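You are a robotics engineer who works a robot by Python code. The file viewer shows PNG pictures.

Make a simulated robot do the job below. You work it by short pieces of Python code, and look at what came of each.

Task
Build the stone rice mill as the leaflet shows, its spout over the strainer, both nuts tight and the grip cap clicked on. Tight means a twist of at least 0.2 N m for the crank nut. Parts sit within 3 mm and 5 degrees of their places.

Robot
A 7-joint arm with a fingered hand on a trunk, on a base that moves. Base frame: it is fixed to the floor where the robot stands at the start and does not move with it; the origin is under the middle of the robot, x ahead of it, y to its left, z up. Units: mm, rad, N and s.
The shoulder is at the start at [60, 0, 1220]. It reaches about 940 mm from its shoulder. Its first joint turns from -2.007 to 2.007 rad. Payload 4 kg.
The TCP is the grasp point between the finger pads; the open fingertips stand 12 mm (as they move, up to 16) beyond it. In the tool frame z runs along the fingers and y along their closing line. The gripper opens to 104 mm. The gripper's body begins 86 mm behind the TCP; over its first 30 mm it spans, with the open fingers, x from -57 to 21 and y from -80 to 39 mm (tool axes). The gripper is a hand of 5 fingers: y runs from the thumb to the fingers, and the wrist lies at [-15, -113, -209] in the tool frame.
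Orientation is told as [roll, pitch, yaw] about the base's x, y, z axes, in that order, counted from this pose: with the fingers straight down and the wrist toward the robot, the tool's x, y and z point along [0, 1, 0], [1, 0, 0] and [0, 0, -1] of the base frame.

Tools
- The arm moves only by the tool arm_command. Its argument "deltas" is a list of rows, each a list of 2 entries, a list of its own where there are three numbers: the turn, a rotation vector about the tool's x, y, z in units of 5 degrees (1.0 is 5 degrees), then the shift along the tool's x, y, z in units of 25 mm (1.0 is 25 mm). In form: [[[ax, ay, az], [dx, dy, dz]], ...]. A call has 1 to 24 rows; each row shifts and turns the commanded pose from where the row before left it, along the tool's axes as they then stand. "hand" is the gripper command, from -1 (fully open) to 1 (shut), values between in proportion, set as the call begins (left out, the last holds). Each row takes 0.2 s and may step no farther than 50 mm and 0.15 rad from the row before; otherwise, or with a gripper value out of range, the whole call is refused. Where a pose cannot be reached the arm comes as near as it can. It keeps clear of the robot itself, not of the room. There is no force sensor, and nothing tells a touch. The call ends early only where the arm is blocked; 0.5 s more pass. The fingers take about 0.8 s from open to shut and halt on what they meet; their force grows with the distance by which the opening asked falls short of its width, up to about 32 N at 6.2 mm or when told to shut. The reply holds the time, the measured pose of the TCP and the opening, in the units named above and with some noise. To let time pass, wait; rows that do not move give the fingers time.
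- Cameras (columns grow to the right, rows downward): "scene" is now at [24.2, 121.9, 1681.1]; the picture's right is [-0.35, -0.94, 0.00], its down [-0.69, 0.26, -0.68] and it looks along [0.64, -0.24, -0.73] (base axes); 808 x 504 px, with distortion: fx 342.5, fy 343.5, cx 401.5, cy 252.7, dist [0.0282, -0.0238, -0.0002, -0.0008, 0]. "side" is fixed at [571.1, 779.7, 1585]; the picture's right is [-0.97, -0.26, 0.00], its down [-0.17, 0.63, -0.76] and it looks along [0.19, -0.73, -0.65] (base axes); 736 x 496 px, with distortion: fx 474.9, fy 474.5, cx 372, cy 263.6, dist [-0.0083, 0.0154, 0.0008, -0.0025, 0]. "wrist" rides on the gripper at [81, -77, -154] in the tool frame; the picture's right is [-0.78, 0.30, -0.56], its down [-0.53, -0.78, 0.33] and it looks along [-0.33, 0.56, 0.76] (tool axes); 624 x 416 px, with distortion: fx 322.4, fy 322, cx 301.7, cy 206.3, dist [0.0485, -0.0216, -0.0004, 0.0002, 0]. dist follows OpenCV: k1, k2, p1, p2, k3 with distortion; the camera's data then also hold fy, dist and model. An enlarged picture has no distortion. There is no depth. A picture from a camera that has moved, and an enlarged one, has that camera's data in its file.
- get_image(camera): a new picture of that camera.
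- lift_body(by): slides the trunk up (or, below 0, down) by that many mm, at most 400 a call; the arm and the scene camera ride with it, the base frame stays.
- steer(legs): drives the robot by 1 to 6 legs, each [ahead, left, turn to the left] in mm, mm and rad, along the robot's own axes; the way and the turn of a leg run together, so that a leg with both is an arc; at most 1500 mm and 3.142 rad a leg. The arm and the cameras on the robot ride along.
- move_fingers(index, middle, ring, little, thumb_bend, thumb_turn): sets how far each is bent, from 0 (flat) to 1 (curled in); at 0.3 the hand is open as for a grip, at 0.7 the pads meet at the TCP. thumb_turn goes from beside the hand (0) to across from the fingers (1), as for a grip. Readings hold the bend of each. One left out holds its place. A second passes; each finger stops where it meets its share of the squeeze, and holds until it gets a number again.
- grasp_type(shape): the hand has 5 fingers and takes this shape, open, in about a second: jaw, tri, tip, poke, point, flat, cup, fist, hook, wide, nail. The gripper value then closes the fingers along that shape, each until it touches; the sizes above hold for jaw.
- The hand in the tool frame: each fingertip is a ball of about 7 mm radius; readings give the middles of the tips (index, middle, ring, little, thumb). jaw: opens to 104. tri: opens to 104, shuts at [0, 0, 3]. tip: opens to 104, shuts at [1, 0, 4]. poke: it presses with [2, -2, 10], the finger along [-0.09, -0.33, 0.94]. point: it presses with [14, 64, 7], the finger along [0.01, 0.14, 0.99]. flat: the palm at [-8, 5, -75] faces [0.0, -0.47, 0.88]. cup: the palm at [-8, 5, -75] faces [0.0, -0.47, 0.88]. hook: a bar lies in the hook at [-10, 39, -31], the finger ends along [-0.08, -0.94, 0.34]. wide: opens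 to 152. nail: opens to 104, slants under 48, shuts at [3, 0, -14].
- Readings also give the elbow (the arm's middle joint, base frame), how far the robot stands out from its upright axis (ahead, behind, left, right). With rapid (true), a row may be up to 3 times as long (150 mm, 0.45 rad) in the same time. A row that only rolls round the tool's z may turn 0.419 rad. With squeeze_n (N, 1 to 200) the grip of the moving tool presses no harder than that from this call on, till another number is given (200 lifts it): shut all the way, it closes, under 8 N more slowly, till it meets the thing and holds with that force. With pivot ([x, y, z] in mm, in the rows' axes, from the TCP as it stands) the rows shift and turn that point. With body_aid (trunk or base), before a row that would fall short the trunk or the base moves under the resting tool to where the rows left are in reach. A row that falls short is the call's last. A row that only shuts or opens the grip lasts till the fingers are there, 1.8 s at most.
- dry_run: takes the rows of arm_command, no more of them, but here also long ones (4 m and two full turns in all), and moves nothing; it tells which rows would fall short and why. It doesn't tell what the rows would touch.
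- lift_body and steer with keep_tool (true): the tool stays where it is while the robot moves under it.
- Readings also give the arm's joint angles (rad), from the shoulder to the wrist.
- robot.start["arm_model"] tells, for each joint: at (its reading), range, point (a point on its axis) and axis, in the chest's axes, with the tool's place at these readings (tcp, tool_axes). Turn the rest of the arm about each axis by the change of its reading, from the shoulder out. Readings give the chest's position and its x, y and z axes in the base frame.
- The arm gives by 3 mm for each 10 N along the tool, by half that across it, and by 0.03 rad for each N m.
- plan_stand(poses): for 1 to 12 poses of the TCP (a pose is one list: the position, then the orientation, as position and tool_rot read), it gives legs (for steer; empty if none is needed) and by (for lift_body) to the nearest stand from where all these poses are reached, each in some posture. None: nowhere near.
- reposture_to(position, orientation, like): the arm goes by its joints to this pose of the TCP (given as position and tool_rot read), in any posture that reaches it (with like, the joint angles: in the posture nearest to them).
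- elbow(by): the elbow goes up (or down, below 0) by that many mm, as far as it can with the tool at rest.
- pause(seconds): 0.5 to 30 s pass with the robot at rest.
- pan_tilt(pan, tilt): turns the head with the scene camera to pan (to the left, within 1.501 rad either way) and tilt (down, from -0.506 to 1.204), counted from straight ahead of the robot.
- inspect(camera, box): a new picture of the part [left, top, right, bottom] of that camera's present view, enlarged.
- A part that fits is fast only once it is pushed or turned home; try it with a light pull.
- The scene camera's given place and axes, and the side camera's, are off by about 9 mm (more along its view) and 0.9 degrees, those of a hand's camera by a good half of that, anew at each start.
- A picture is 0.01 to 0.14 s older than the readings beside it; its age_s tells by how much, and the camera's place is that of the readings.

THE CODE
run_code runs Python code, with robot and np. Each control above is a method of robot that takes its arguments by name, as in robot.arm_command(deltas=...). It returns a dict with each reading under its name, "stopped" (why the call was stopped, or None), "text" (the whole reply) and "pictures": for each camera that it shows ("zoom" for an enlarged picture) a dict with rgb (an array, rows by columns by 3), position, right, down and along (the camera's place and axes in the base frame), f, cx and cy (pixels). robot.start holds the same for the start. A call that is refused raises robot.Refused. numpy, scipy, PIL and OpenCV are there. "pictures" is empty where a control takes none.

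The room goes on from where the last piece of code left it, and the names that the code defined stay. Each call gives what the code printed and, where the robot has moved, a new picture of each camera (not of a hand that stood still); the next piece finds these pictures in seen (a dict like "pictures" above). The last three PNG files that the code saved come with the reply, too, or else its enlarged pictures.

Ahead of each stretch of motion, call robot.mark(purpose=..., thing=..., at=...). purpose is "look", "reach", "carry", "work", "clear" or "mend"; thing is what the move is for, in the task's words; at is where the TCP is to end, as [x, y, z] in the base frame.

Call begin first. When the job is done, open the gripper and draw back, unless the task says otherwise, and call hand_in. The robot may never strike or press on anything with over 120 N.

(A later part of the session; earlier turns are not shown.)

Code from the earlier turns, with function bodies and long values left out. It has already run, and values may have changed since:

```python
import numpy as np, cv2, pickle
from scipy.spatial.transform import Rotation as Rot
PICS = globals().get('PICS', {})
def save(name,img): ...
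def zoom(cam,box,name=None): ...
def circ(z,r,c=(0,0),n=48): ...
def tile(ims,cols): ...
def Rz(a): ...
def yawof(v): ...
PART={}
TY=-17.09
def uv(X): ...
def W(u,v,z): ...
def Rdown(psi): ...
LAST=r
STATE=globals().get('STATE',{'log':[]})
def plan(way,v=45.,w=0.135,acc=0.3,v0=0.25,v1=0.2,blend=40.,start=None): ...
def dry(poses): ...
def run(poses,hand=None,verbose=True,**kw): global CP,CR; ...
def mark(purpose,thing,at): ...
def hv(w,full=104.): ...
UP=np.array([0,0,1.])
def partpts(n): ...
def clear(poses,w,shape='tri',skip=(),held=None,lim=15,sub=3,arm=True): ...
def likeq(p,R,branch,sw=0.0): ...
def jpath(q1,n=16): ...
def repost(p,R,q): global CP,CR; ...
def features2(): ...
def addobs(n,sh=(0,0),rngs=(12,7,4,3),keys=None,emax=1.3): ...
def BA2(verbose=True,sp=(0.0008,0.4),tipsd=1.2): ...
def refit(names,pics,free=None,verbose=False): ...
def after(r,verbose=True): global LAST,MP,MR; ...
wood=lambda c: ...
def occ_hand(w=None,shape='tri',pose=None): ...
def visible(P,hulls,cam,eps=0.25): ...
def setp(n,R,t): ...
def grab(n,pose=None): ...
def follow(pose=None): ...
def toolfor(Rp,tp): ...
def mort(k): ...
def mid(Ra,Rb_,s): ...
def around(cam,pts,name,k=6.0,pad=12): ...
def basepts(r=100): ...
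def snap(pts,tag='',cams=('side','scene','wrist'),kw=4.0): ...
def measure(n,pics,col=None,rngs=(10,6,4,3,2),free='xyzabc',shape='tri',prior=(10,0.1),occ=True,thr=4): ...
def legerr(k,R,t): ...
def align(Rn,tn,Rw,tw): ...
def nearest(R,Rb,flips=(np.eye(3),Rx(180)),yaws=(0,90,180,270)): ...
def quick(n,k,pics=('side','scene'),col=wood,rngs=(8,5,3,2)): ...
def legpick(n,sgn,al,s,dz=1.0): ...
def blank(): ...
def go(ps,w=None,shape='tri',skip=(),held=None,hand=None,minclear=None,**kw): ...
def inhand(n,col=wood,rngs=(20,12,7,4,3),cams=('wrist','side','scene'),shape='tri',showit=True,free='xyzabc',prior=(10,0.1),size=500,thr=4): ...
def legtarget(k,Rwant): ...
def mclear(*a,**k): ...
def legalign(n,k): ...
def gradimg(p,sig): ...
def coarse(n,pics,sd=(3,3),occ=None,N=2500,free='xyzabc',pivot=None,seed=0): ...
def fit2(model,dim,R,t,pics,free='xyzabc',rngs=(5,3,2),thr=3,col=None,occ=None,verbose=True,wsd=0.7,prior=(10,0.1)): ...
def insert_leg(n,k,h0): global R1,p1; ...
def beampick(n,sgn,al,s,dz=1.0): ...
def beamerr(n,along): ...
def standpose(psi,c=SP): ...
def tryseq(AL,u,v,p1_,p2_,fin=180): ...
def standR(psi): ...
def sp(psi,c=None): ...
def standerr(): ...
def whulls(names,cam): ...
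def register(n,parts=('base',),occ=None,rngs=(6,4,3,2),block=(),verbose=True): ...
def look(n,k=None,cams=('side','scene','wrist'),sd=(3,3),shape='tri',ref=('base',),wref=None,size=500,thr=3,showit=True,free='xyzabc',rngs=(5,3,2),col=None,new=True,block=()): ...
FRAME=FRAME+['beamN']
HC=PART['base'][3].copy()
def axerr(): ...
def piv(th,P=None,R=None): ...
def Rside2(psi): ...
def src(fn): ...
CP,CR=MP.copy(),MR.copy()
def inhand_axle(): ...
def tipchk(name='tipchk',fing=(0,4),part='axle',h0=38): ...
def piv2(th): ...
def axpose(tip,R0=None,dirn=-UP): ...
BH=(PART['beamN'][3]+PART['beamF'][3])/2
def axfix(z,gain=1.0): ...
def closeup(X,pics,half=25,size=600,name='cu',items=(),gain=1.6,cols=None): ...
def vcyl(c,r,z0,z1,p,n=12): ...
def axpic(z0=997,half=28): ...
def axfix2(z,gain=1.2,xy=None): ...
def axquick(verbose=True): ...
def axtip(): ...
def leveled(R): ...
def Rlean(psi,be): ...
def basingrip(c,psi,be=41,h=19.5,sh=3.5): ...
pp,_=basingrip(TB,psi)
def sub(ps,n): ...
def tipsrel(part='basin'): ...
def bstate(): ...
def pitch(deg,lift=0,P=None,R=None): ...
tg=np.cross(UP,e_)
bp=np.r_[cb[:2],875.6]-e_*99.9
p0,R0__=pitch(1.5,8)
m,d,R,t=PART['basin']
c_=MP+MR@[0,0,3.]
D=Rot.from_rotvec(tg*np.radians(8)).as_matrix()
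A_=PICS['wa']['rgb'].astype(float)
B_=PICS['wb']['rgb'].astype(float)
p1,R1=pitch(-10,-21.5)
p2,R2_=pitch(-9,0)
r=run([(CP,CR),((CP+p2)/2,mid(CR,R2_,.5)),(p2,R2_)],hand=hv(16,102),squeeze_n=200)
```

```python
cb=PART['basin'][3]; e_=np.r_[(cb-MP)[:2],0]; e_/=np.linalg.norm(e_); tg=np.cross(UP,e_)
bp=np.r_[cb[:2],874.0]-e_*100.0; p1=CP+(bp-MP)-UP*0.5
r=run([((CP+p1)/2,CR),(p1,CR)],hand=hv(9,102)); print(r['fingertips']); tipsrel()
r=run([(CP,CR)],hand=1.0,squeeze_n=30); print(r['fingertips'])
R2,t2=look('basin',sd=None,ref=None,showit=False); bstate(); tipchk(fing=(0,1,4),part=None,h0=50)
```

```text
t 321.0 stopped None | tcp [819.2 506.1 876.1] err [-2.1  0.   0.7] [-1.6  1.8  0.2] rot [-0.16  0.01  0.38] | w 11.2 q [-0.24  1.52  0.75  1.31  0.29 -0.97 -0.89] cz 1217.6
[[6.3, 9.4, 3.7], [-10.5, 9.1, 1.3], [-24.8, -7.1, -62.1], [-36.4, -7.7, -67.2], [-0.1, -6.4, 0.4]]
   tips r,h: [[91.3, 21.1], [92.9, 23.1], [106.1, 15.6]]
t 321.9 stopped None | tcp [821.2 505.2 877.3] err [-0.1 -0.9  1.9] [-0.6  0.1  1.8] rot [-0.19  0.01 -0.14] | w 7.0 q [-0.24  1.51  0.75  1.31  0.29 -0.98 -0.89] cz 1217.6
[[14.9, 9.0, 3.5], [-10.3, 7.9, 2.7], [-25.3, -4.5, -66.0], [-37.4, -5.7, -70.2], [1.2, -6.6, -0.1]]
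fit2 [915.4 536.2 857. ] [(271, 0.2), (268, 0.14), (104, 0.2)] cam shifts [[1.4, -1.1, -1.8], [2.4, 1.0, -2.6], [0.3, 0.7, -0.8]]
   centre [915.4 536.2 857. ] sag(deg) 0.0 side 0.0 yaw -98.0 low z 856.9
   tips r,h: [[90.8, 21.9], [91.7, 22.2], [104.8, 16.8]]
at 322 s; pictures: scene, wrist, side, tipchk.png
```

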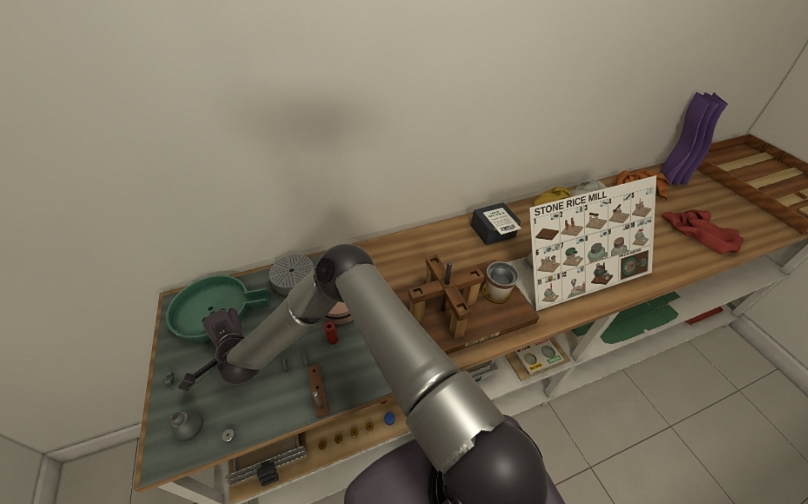

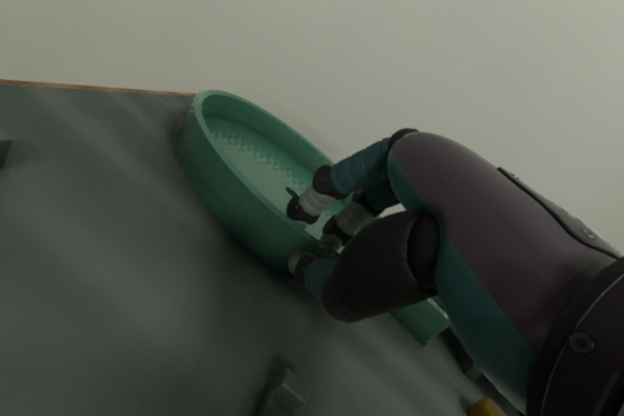

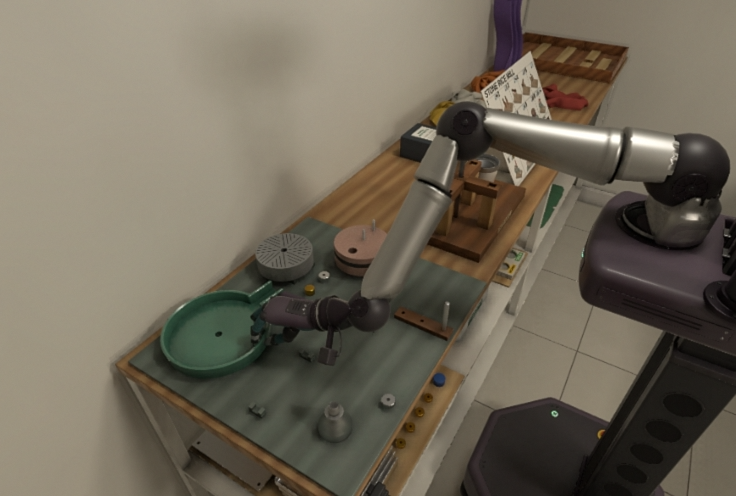

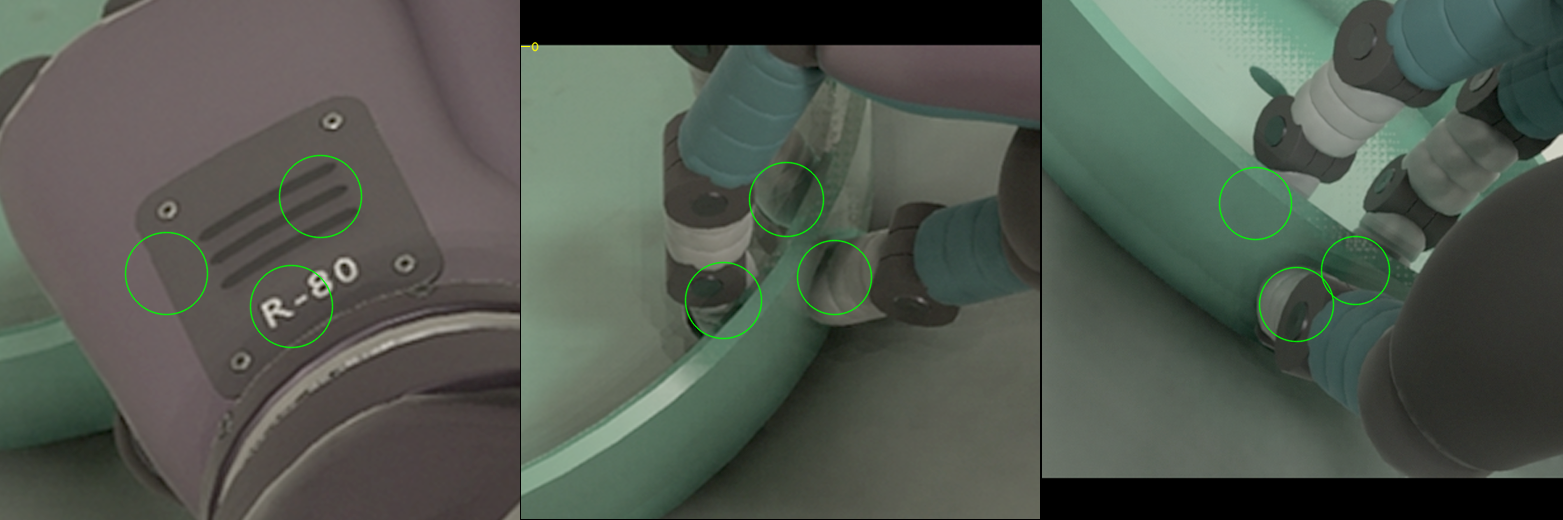

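```python
p1=CP.copy(); p1[2]=875.6+2.0; p1+=-e_*0.5
r=run([(p1,CR),(p1,CR)],hand=hv(17,102),squeeze_n=200); print(r['fingertips']); tipsrel()
L=(np.array(LAST['fingertips'])[4]@MR.T+MP); h=L[2]-857.0; print(h)
if h>10.2:
    r=run([(CP-UP*(h-8.8),CR)]); print(r['fingertips']); tipsrel()
r=run([(CP,CR)],hand=1.0,squeeze_n=30); print(r['fingertips'])
R2,t2=look('basin',sd=None,ref=None,showit=False); bstate(); tipchk(fing=(0,1,4),part=None,h0=50)
```

```text
t 322.8 stopped None | tcp [822.2 506.2 875.4] err [ 1.4  0.3 -2.2] [ 1.8 -0.1 -2. ] rot [-0.08 -0.05  0.16] | w 17.2 q [-0.24  1.52  0.75  1.31  0.29 -0.97 -0.89] cz 1218.0
[[14.7, 13.5, 3.3], [-9.9, 12.6, 3.3], [-25.3, -4.5, -66.0], [-37.4, -5.7, -70.2], [0.6, -10.6, 0.3]]
   tips r,h: [[86.1, 22.6], [86.0, 22.3], [106.7, 12.5]]
12.555661220182401
t 323.6 stopped None | tcp [821.3 506.  873.6] err [ 0.5  0.1 -0.2] [ 0.7 -0.7 -0.7] rot [-0.14 -0.14  0.19] | w 18.8 q [-0.24  1.52  0.74  1.31  0.28 -0.98 -0.88] cz 1218.1
[[14.7, 13.5, 3.3], [-9.9, 12.6, 3.3], [-25.3, -4.5, -66.0], [-37.4, -5.7, -70.2], [0.6, -10.6, 0.3]]
   tips r,h: [[87.0, 20.8], [86.9, 20.5], [107.7, 10.7]]
t 324.7 stopped None | tcp [821.4 506.8 874.9] err [0.6 0.9 1.1] [ 0.9 -0.1 -0.2] rot [-0.09 -0.09  0.12] | w 7.2 q [-0.24  1.52  0.75  1.3   0.28 -0.97 -0.89] cz 1218.0
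[[8.8, 7.4, 3.7], [-8.7, 5.8, 2.5], [-23.4, -7.2, -56.2], [-36.2, -7.2, -62.9], [1.0, -8.3, 1.1]]
fit2 [915.2 536.4 857.2] [(272, 0.19), (268, 0.13), (116, 0.15)] cam shifts [[1.3, -0.9, -1.6], [2.3, 1.2, -2.4], [-0.0, -0.7, -0.9]]
   centre [915.2 536.4 857.2] sag(deg) 0.1 side 0.1 yaw -98.0 low z 857.1
   tips r,h: [[90.7, 18.3], [92.4, 18.6], [104.8, 12.2]]
at 325 s; pictures: scene, wrist, side, tipchk.png
```

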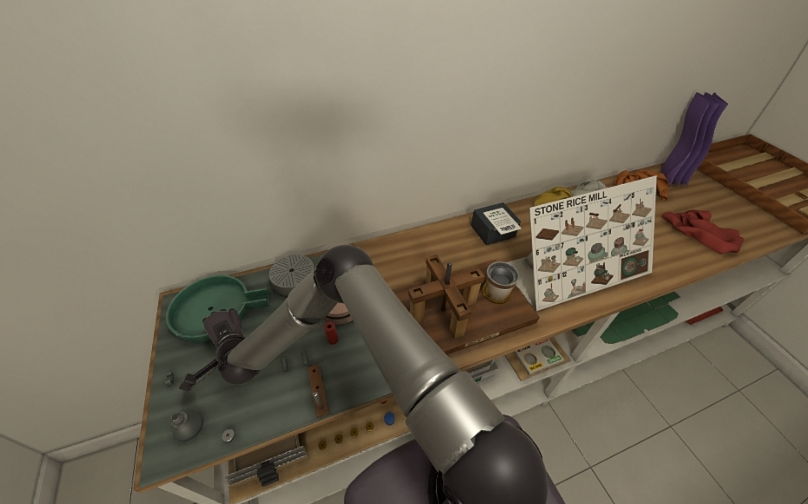

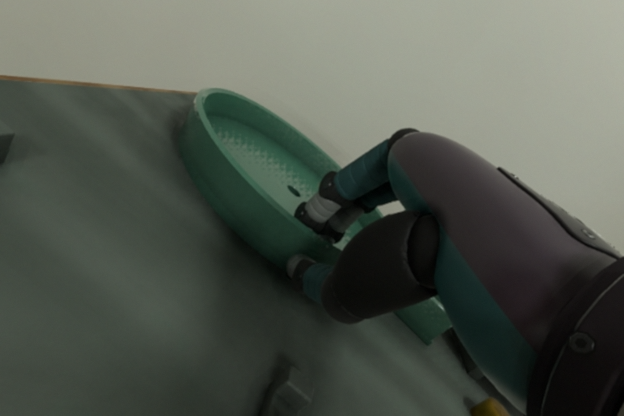

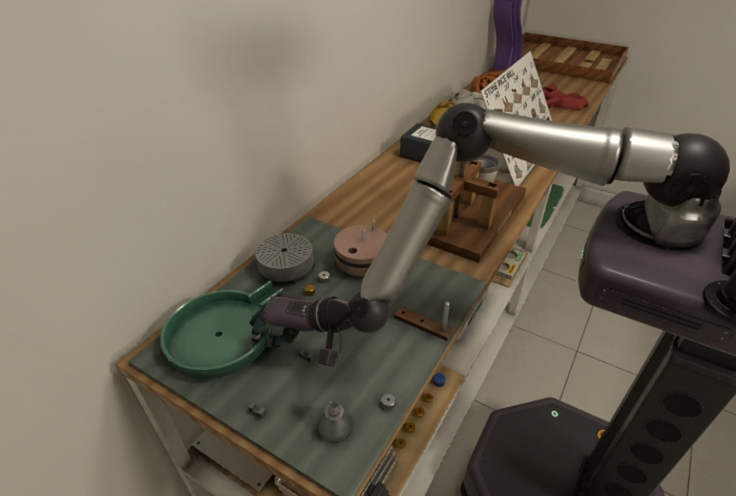

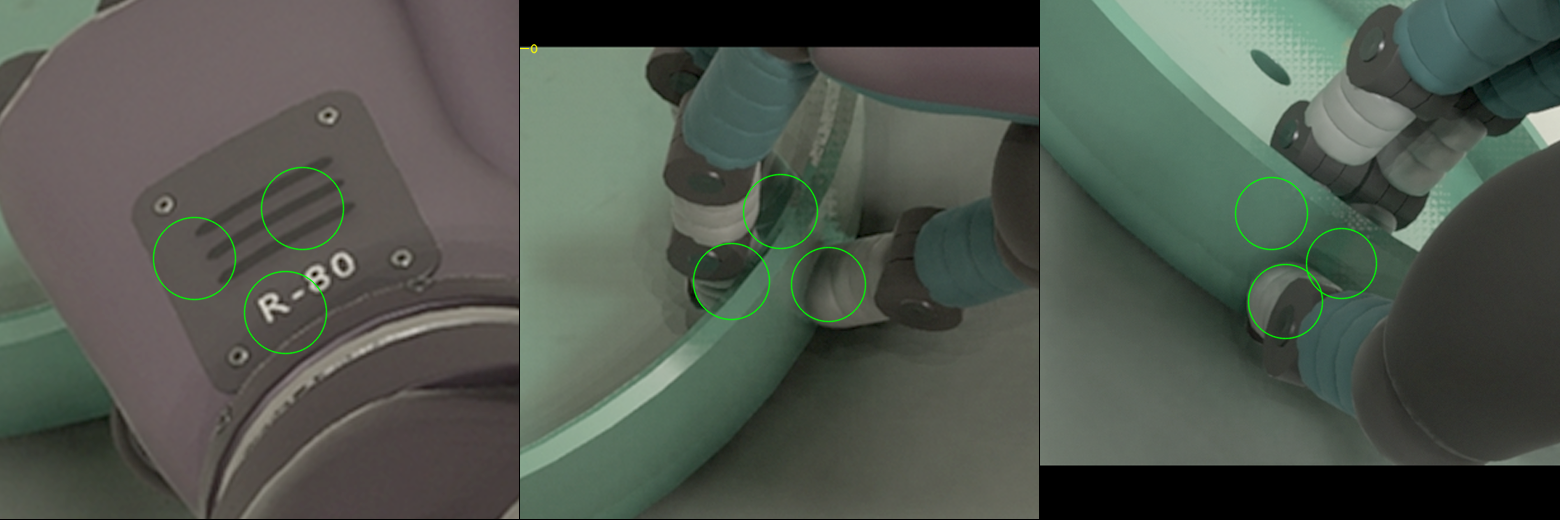

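```python
grab('basin'); mark('carry','basin',pp)
p1,R1=pitch(15,30); p0,R0__=pitch(3,9)
r=go(plan([(p0,R0__,8),(p1,R1)],v=9,w=0.055)); print(r['fingertips'])
follow(); m,d,R,t=PART['basin']; c_=MP+MR@[0,0,3.]; D=Rot.from_rotvec(tg*np.radians(15)).as_matrix(); setp('basin',D@R,c_+D@(t-c_))
R2,t2=look('basin',sd=(2,4),ref=None,showit=False); bstate(); tipchk(fing=(0,1,4),part=None,h0=50)
```

```text
t 327.2 stopped None | tcp [820.8 504.8 901.4] err [ 0.5 -0.9 -2. ] [ 0.9  0.2 -1.9] rot [-0.26  0.49  0.11] | w 1.3 q [-0.26  1.55  0.7   1.35  0.06 -1.22 -0.72] cz 1217.0
[[11.4, 7.0, 3.3], [-8.3, 7.6, 5.8], [-26.2, -3.9, -66.4], [-36.6, -6.1, -70.2], [-2.6, -8.2, 1.0]]
coarse [-7.8 20.4  2.3] [-2.6 -3.1 11.6] score 1.281
fit2 [907.5 554.9 885.2] [(271, 0.16), (258, 0.18), (99, 0.27)] cam shifts [[0.8, -0.7, -1.1], [1.6, 0.7, -1.6], [-0.6, 0.4, -0.4]]
   centre [907.5 554.9 885.2] sag(deg) -2.0 side 3.3 yaw -85.6 low z 878.3
   tips r,h: [[90.6, 21.5], [92.9, 19.1], [105.3, 11.8]]
at 327 s; pictures: scene, wrist, side, tipchk.png
```

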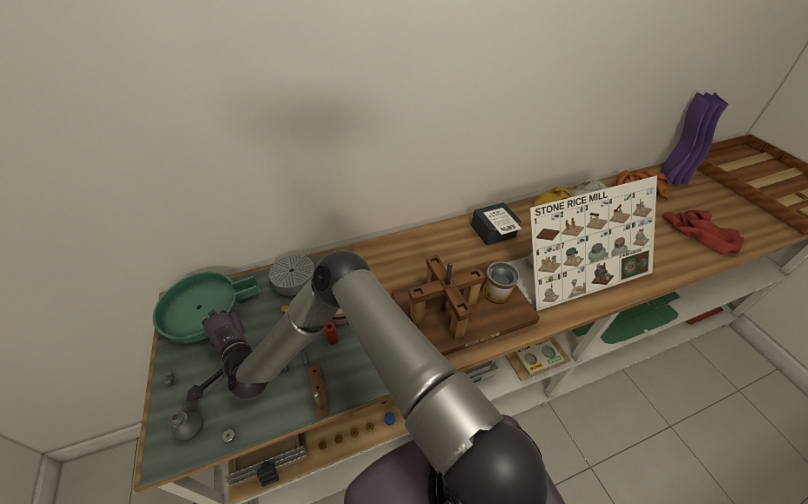

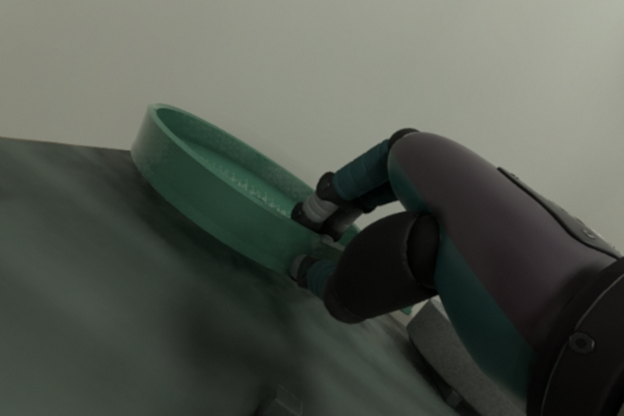

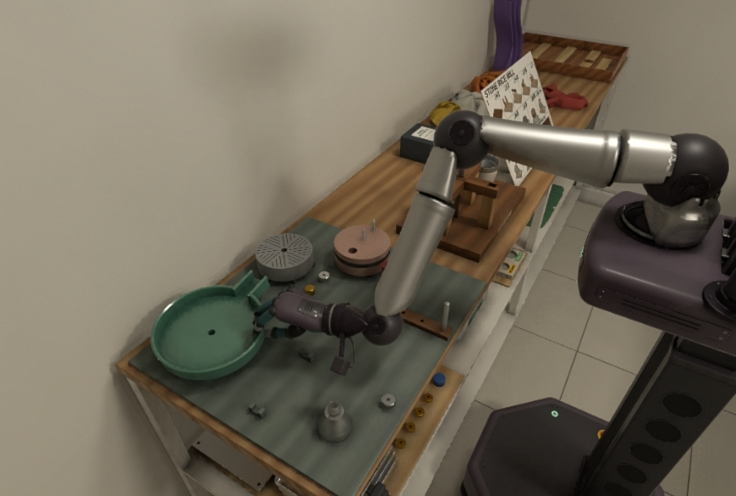

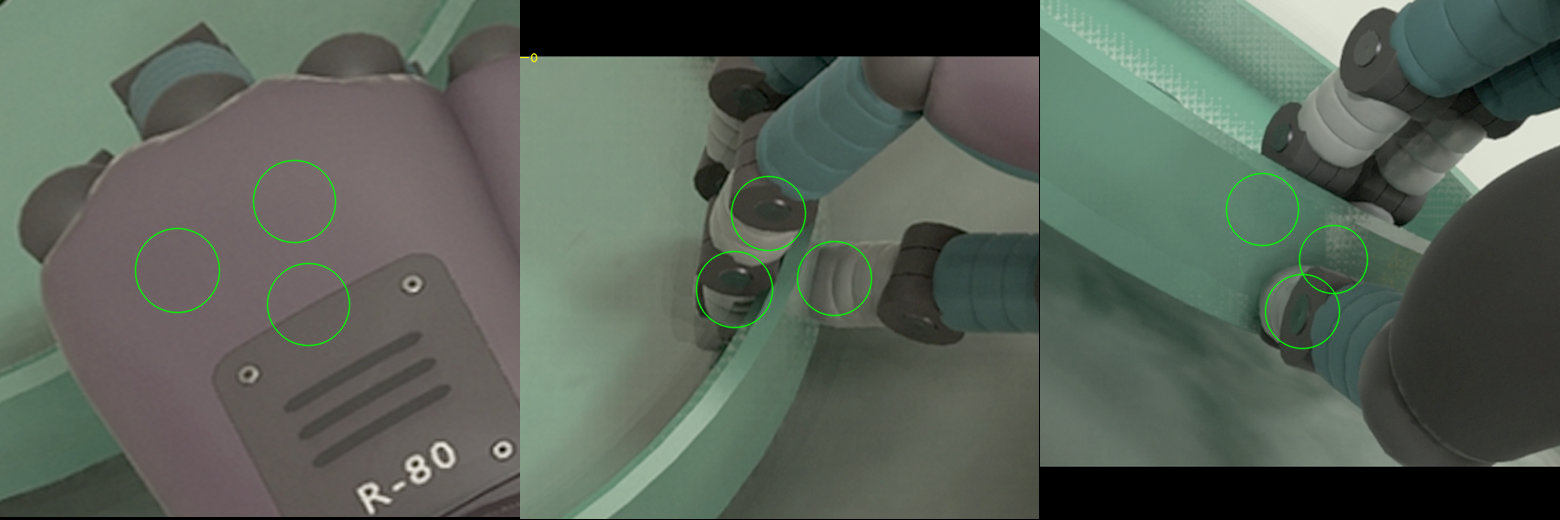

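```python
grab('basin'); RB=Rz(TY-90); AT=1066.9
hp_,hR_=toolfor(RB,np.r_[HC[:2],AT+12]); fp_,_=toolfor(RB,np.r_[HC[:2],997.3]); print(uv(hp_),uv(hR_[:,2]),uv(hR_[:,0]))
way=[(CP+UP*120+W(-25,-25,0),mid(CR,hR_,.3),80),(W(690,250,1075),mid(CR,hR_,.7),150),(hp_+UP*22+W(25,110,0),hR_,80),(hp_+UP*8,hR_,8),(hp_,hR_)]
ps=plan(way,v=40,acc=0.22); print(len(ps)); clear(ps,2,'tri',held=('basin',(MP,MR)),lim=40)
print(dry(ps)[:200]); print(dry(sub(ps,20)+[(fp_,hR_)])[:200])
for dy in(8,-8):
    Rr=Rz(dy)@hR_; c=np.r_[HC[:2],0]; print(dy,dry(sub(ps,18)+[(c+Rz(dy)@(hp_-c),Rr),(c+Rz(dy)@(fp_-c),Rr)])[:120])
```

```text
[ 584.35 -119.5  1097.24] [ 0.67  0.2  -0.71] [-0.23  0.97  0.05]
22
clear: axle/HELD 30.6@16, lstone/HELD 34.3@1, funnel/camera 34.4@0, mat/HELD 38.8@0 of 22
every row is in reach
fingertips at the last pose, as now bent (base frame): [[533.0, -275.0, 1098.0], [534.0, -294.0, 1096.0], [474.0, -310.0, 1138.0], [469.0, -321.0, 1139.0], [520.0, -287.0, 1089.0
every row is in reach
fingertips at the last pose, as now bent (base frame): [[533.0, -275.0, 1016.0], [534.0, -294.0, 1014.0], [474.0, -310.0, 1056.0], [469.0, -321.0, 1057.0], [520.0, -287.0, 1007.0
8 every row is in reach
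fingertips at the last pose, as now bent (base frame): [[535.0, -287.0, 1016.0], [538.0, -306.0, 1
-8 every row is in reach
fingertips at the last pose, as now bent (base frame): [[533.0, -262.0, 1016.0], [532.0, -281.0, 1
at 327 s; pictures: scene, wrist, side
```

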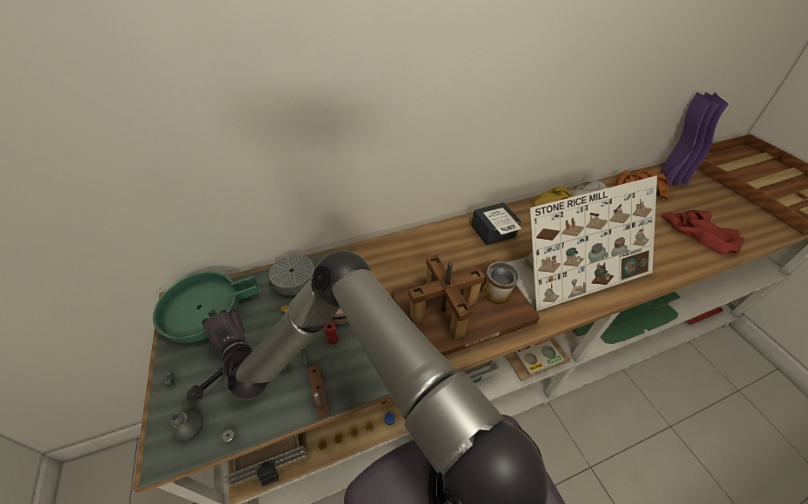

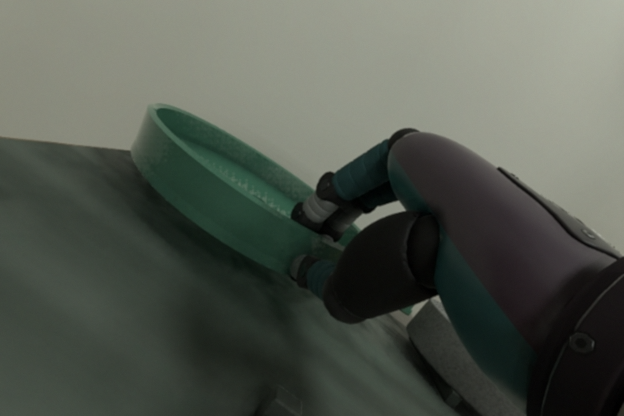

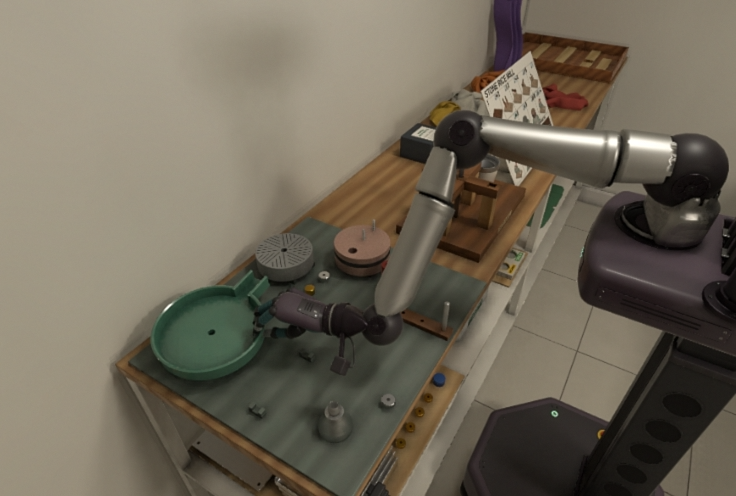

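```python
mark('carry','basin',fp_); r=go(ps); print(r['fingertips'])
def bl(sd=(2,5),show_=True):
    follow(); R2,t2=look('basin',sd=sd,ref=FRAME,block=('axle',),showit=show_)
    n=R2[:,2]; print('   hole off',uv(t2-np.r_[AXY,0])[:2].round(1),'bottom z',round(t2[2],1),'lean',np.degrees(uv(n)[:2]).round(1),'yaw',round(yawof(uv(R2[:,0])),1)); tipsrel(); grab('basin')
AXY=BH[:2].copy(); bl()
```

```text
t 333.2 stopped None | tcp [ 585.7 -117.4 1097.5] err [1.4 2.1 0.2] [ 1.8  2.5 -0. ] rot [ 0.32 -0.07 -0.17] | w 1.3 q [ 1.41  0.65  0.27  2.23 -1.51 -1.24  0.33] cz 1217.0
[[11.4, 7.0, 3.3], [-7.9, 5.4, 4.2], [-26.2, -3.9, -66.4], [-36.6, -6.1, -70.2], [0.7, -8.8, 0.7]]
coarse [  7.4 -12.3  -0.6] [ 6.2  1.  -9.2] score 1.44
fit2 [ 682.5  -85.7 1079.2] [(279, 0.35), (269, 0.19), (136, 0.33)] cam shifts [[0.5, -1.2, -0.5], [1.0, -0.4, -1.3], [-2.4, -0.8, 0.7]]
   hole off [  9.  -10.8] bottom z 1079.2 lean [ 0.4 -6.6] yaw -99.2
   tips r,h: [[93.9, 22.9], [95.3, 22.3], [107.2, 14.6]]
at 333 s; pictures: scene, wrist, side, c572213.png
```

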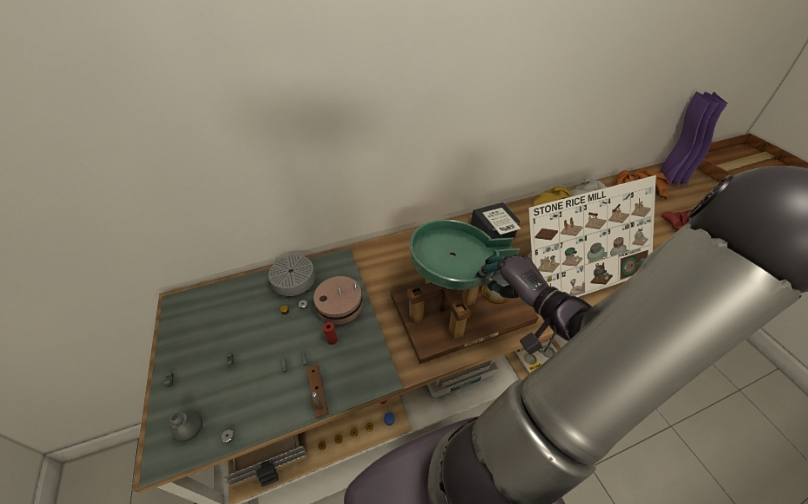

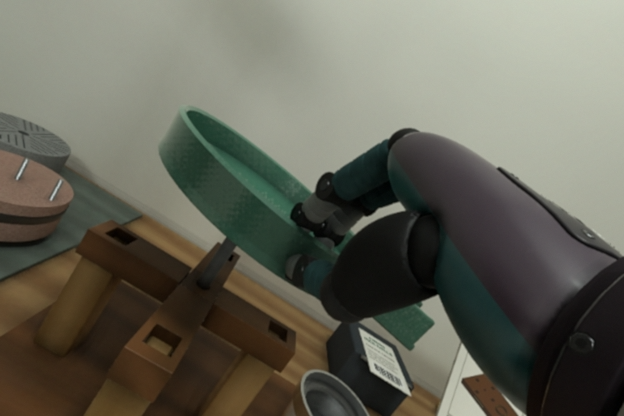

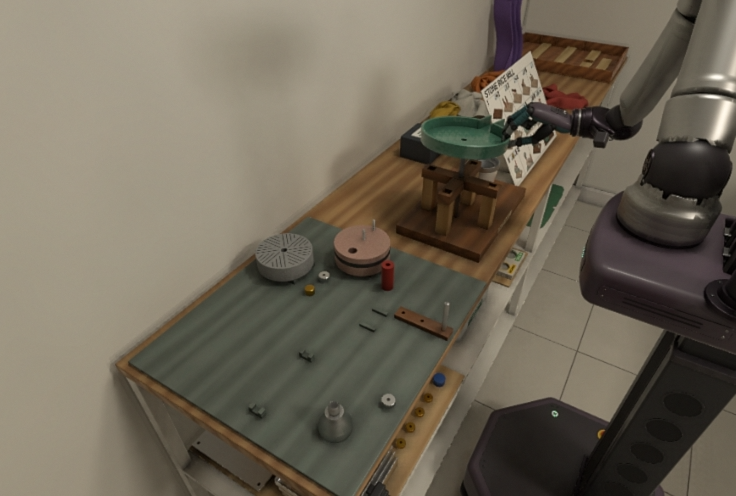

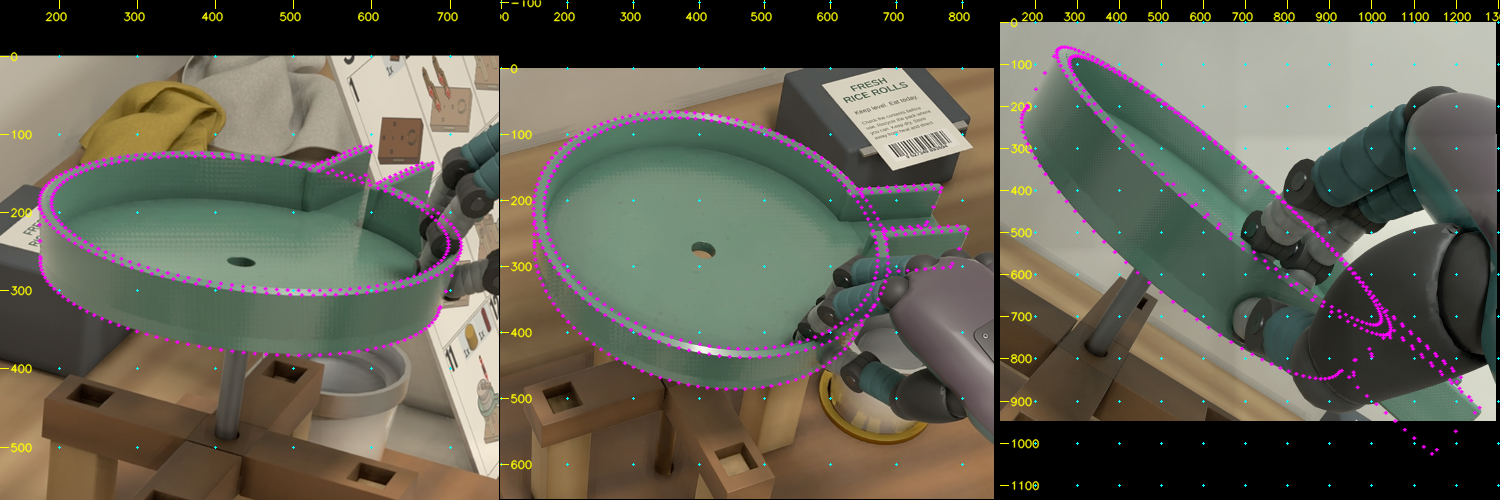

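```python
m,d,R,t=PART['basin']; p1,R1=align(R,t,RB,np.r_[AXY,AT+3.5])
ps=plan([(p1,R1)],v=9,w=0.05); tx=dry(ps+[(p1-UP*74,R1)]); print(len(ps),tx[:100])
r=go(ps); print(r['fingertips']); bl((2,3),False)
closeup(np.r_[AXY,AT+8],['s1','h1'],30,500,'cu',[circ(AT,3,n=12)[:,:3]+np.r_[AXY,0]]);
```

```text
6 every row is in reach
fingertips at the last pose, as now bent (base frame): [[528.0, -275.0, 1016.0
t 335.0 stopped None | tcp [ 583.3 -121.3 1090.2] err [ 1.9  0.4 -1.3] [ 3.4  0.9 -1.9] rot [-0.18 -0.04 -0.03] | w 1.4 q [ 1.4   0.68  0.25  2.13 -1.69 -1.27  0.29] cz 1217.3
[[8.1, 7.2, 3.7], [-8.3, 5.0, 3.5], [-26.2, -3.9, -66.4], [-36.6, -6.1, -70.2], [0.7, -8.8, 0.7]]
coarse [-0.3  0.  -1.9] [ 0.9  1.6 -0.4] score 1.519
fit2 [ 673.8  -76.3 1066.8] [(292, 0.46), (278, 0.15), (137, 0.29)] cam shifts [[0.9, -2.5, -1.3], [1.5, -0.9, -1.9], [-2.9, -0.4, 0.6]]
   hole off [ 0.3 -1.4] bottom z 1066.8 lean [ 1.5 -0.6] yaw -89.9
   tips r,h: [[93.6, 23.1], [96.4, 23.1], [107.3, 14.7]]
at 335 s; pictures: scene, wrist, side, cu.png
```

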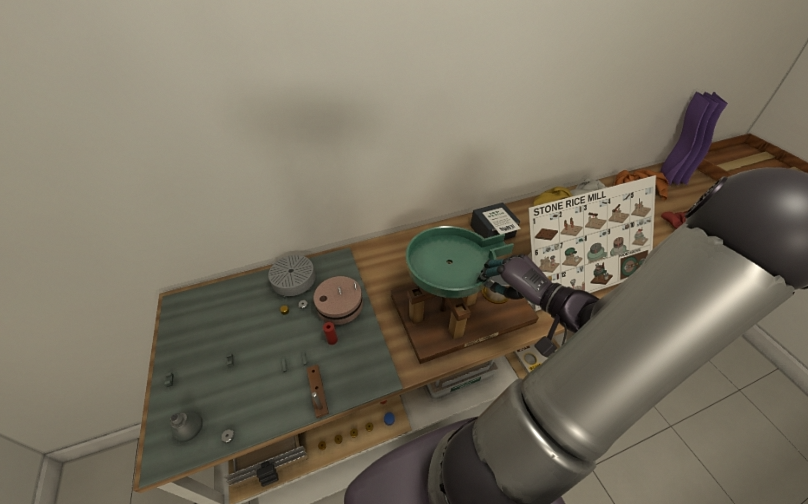

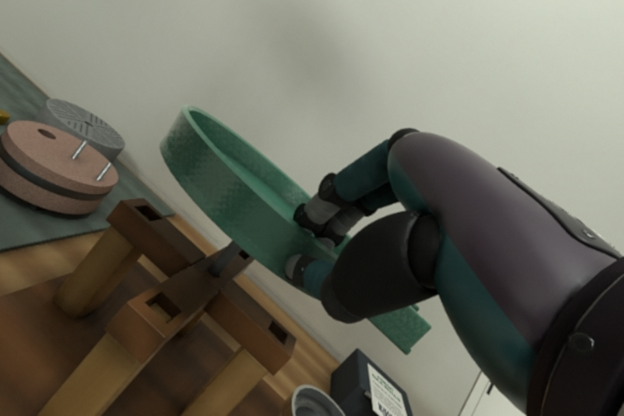

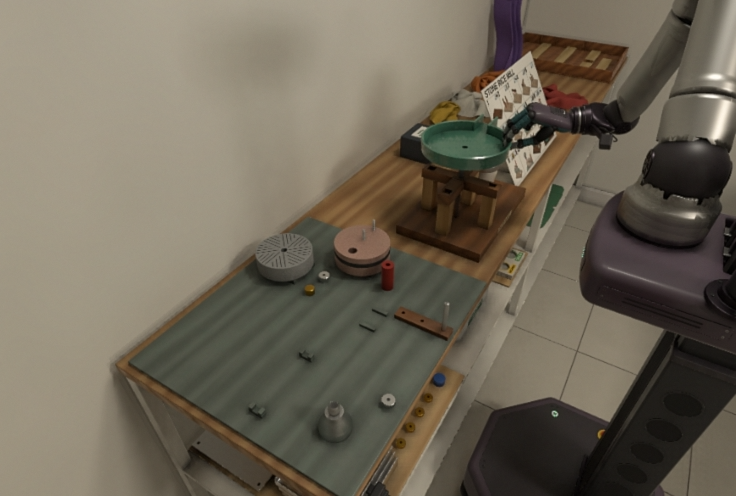

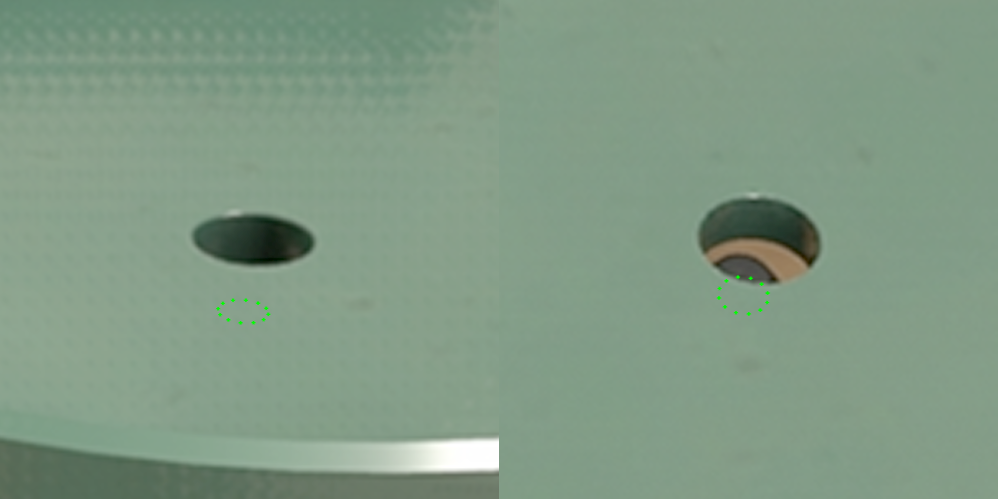

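```python
P_=CP+W(0.3,1.2,0)
r=go([(P_-UP*z,CR) for z in(1.5,5,10,17,24)]); print(r['fingertips']); bl((2,3),False)
closeup(np.r_[AXY,AT-8],['s1','h1'],30,500,'cu',[circ(AT,3,n=12)[:,:3]+np.r_[AXY,0]]);
```

```text
t 336.4 stopped None | tcp [ 583.3 -119.  1066.4] err [ 1.5  1.5 -1.2] [ 0.9  1.3 -0.8] rot [-0.   -0.03 -0.12] | w 1.4 q [ 1.39  0.75  0.24  2.12 -1.68 -1.26  0.23] cz 1218.0
[[8.1, 7.2, 3.7], [-8.3, 5.0, 3.5], [-26.2, -3.9, -66.4], [-36.6, -6.1, -70.2], [0.7, -8.8, 0.7]]
coarse [-1.2 -1.7  0.5] [-0.3  0.4 -0.4] score 1.567
fit2 [ 672.7  -75.7 1043.4] [(293, 0.49), (281, 0.18), (119, 0.39)] cam shifts [[1.0, -2.7, -1.5], [1.7, -1.0, -2.4], [-2.0, -0.5, 0.6]]
   hole off [-0.9 -0.8] bottom z 1043.4 lean [ 1.8 -0.7] yaw -90.1
   tips r,h: [[92.0, 22.4], [94.6, 22.4], [105.6, 13.9]]
at 336 s; pictures: scene, wrist, side, cu.png
```

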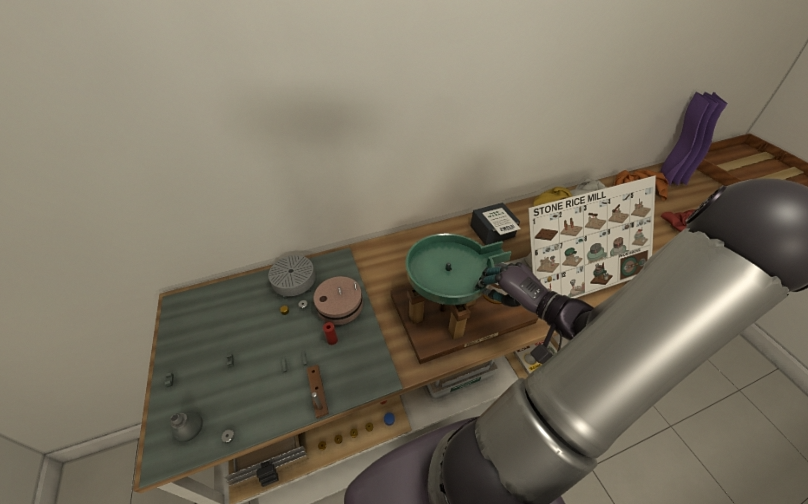

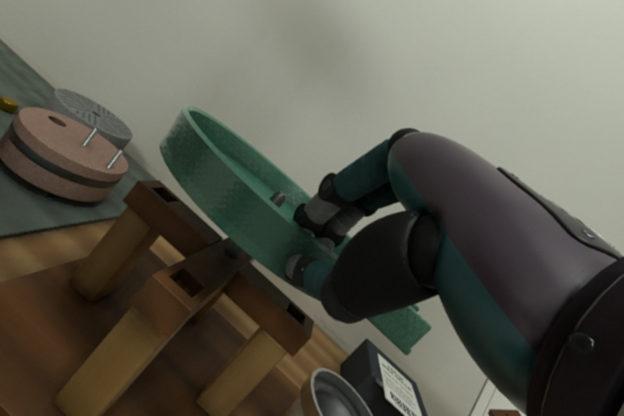

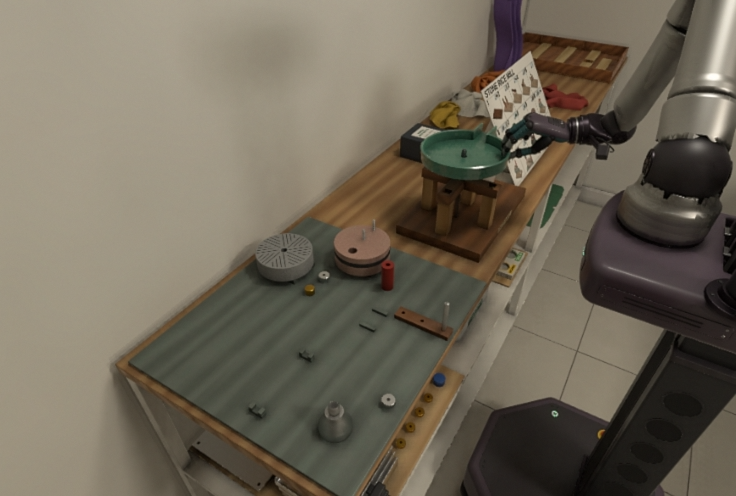

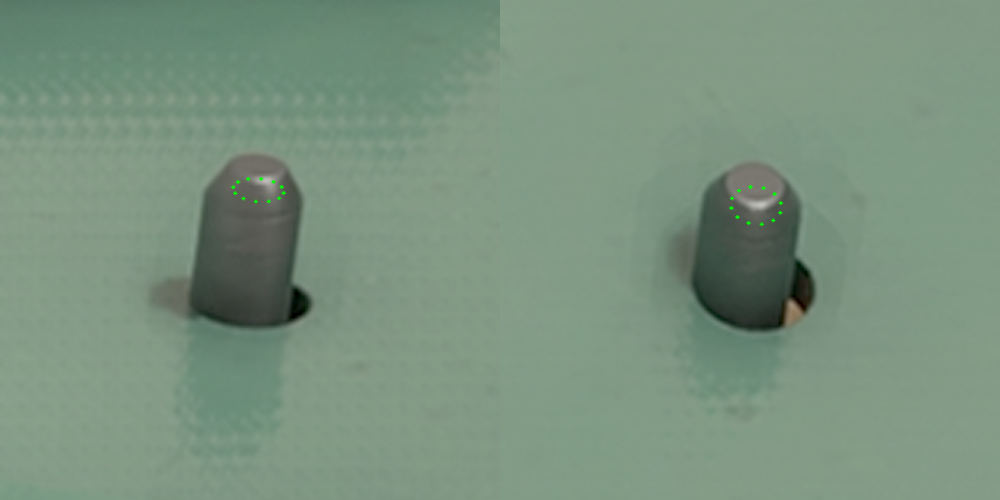

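```python
AT=1070.0; setp('axle',np.eye(3),np.r_[AXY,AT-104.2])
m,d,R,t=PART['basin']; p1,R1=align(R,t,mid(R,RB,0.7),np.r_[AXY,997.3-1.5])
ps=plan([(p1,R1)],v=11); clear(ps,2,'tri',skip=('basin',),lim=20)
r=go(ps); print(r['fingertips']); bl((2,3),True)
```

```text
clear: all > 20 of 7
t 338.3 stopped None | tcp [ 583.2 -118.3 1017.1] err [ 1.1  1.3 -1.2] [ 2.3 -0.5 -1.1] rot [-0.1   0.1  -0.15] | w 1.6 q [ 1.39  0.93  0.23  2.08 -1.67 -1.25  0.09] cz 1217.7
[[8.1, 7.2, 3.7], [-8.3, 5.0, 3.5], [-26.2, -3.9, -66.4], [-36.6, -6.1, -70.2], [0.7, -8.8, 0.7]]
coarse [ 1.8 -0.8  1.7] [-0.1 -1.2 -0.4] score 1.565
fit2 [674.6 -76.4 997.1] [(290, 0.3), (285, 0.16), (110, 0.33)] cam shifts [[0.6, -1.9, -1.0], [1.2, -0.5, -1.7], [2.6, -0.2, -0.8]]
   hole off [ 1.1 -1.4] bottom z 997.1 lean [-0.1 -0.1] yaw -90.1
   tips r,h: [[92.8, 22.0], [95.2, 21.9], [106.4, 13.6]]
at 338 s; pictures: scene, wrist, side, c573532.png
```

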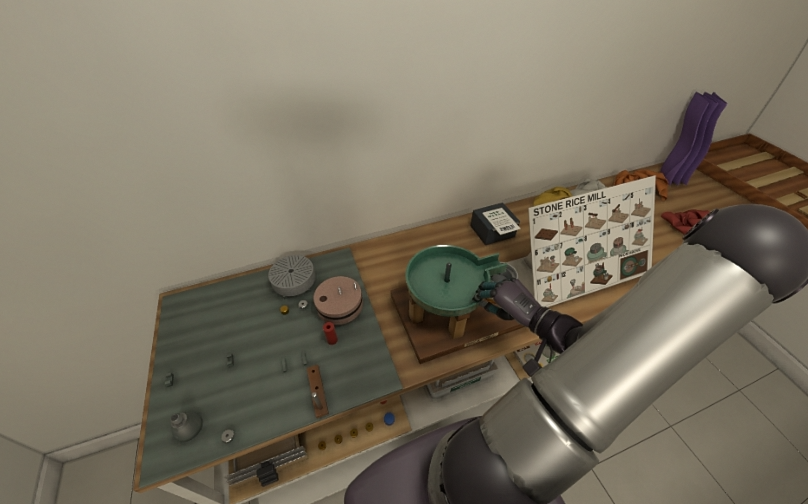

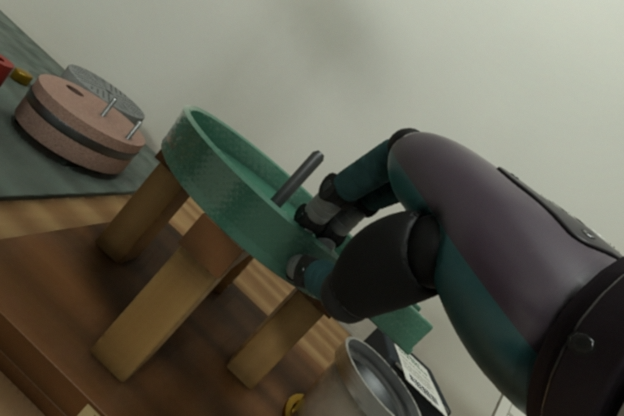

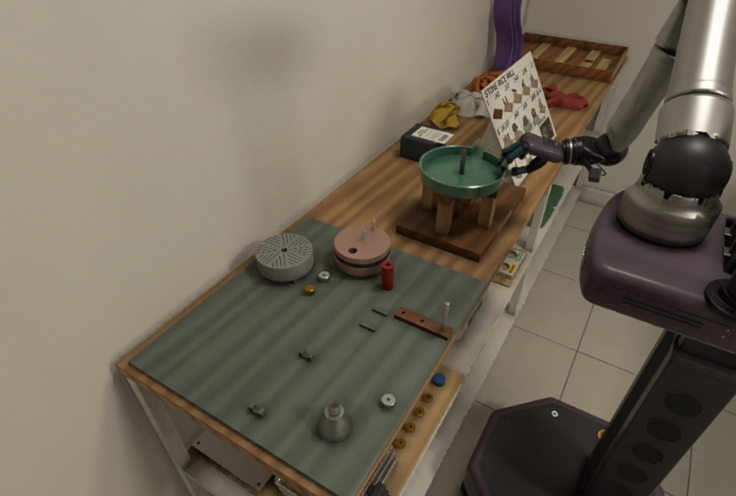

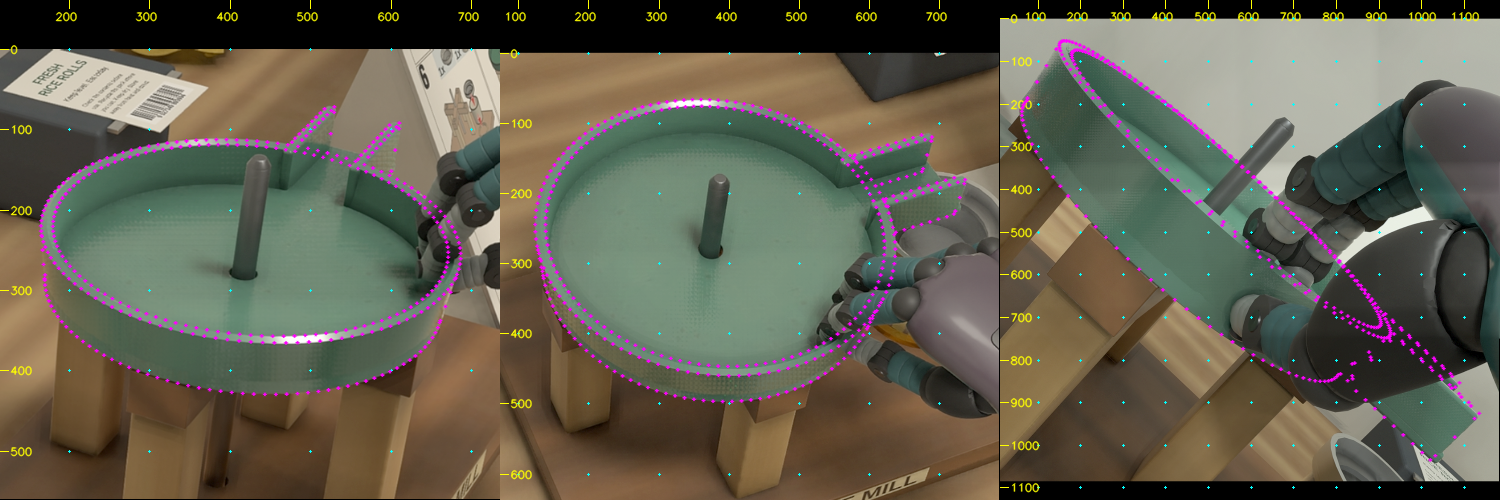

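```python
STATE['held']=None; MILL=list(FRAME)
tl=PART['lstone'][3]; lR=Rdown(40); lp=np.r_[tl[:2],tl[2]]+lR@np.array([4.5,0,0])
P_=CP+UP*0.5
way=[(P_+UP*45-e_*6,CR,30),(W(600,-40,1135),mid(CR,lR,0.3),80),(W(800,190,1090),mid(CR,lR,0.85),120),(lp+UP*75+W(-12,-8,0),lR,30),(lp+UP*45,lR)]
ps=plan(way,start=(P_,CR)); print(len(ps)); clear(ps,40,'tri',skip=('basin',),lim=25); clear(ps[3:],40,'tri',lim=25)
tx=dry([(P_,CR)]+ps+[(lp-UP*20,lR)]); print(tx[:100]); assert tx.startswith('every')
assert mclear(ps[3:],40,'tri',lim=25)>12
mark('clear','basin',way[0][0]); r=run([(P_,CR)],hand=hv(40,102),squeeze_n=200); print(r['fingertips'])
mark('reach','lower stone',lp); r=go(ps)
r=robot.grasp_type(shape='wide'); after(r); print(r['fingertips'],r['bend'])
R2,t2=look('basin',cams=('side','scene'),sd=None,ref=FRAME,block=('axle',),showit=False); print('basin',uv(t2-np.r_[AXY,997.3]),np.degrees(uv(R2[:,2])[:2]),yawof(uv(R2[:,0])))
R2,t2=look('lstone',sd=None,ref=None,free='xyz',shape='wide',showit=False); print(MR.T@(t2-MP))
tipchk(fing=(0,1,2,3,4),part='lstone',h0=115)
```

```text
17
clear: all > 25 of 17
clear: all > 25 of 14
every row is in reach
fingertips at the last pose, as now bent (base frame): [[987.0, 25.0, 883.0], 
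t 340.0 stopped None | tcp [ 583.3 -118.7 1016.1] err [ 1.2  0.9 -2.7] [ 2.5  0.7 -1.1] rot [-0.14  0.13 -0.1 ] | w 40.6 q [ 1.39  0.93  0.23  2.08 -1.67 -1.25  0.09] cz 1217.6
[[9.6, 27.4, 4.6], [-8.9, 27.6, 3.8], [-25.5, -6.1, -56.7], [-37.4, -7.3, -62.6], [0.3, -29.0, 3.2]]
t 344.8 stopped None | tcp [936.3 298.8 951.9] err [ 1.  -2.9 -2.1] [ 1.4 -1.6 -2.3] rot [-0.02 -0.   -0.03] | w 40.6 q [-0.24  1.2  -0.13  0.93 -2.34 -0.55  2.09] cz 1220.2
t 345.7 stopped None | tcp [936.3 298.7 951.8] err [ 1.1 -3.  -2.2] [ 1.5 -1.7 -2.4] rot [-0.03  0.    0.01] | w 148.2 q [-0.24  1.2  -0.13  0.93 -2.34 -0.55  2.09] cz 1220.2
[[5.5, 81.9, -14.1], [-10.4, 80.6, -11.9], [-27.9, 74.7, -12.1], [-46.3, 69.5, -29.7], [-1.1, -81.6, -12.9]] [0.15, 0.17, 0.19, 0.14, 0.0, 1.0]
fit2 [674.9 -76.7 996.5] [(316, 0.25), (272, 0.14)] cam shifts [[0.7, -2.0, -1.1], [1.2, -0.8, -1.8]]
basin [ 1.38 -1.71 -0.76] [-0.03  0.02] -90.10994532960699
fit2 [938.  298.5 909. ] [(144, 0.31), (134, 0.21), (112, 0.34)] cam shifts [[2.6, -2.7, -3.0], [2.1, 0.2, -2.0], [0.3, 0.1, -0.0]]
[-1.22  1.11 42.82]
at 346 s; pictures: scene, wrist, side, tipchk.png
```

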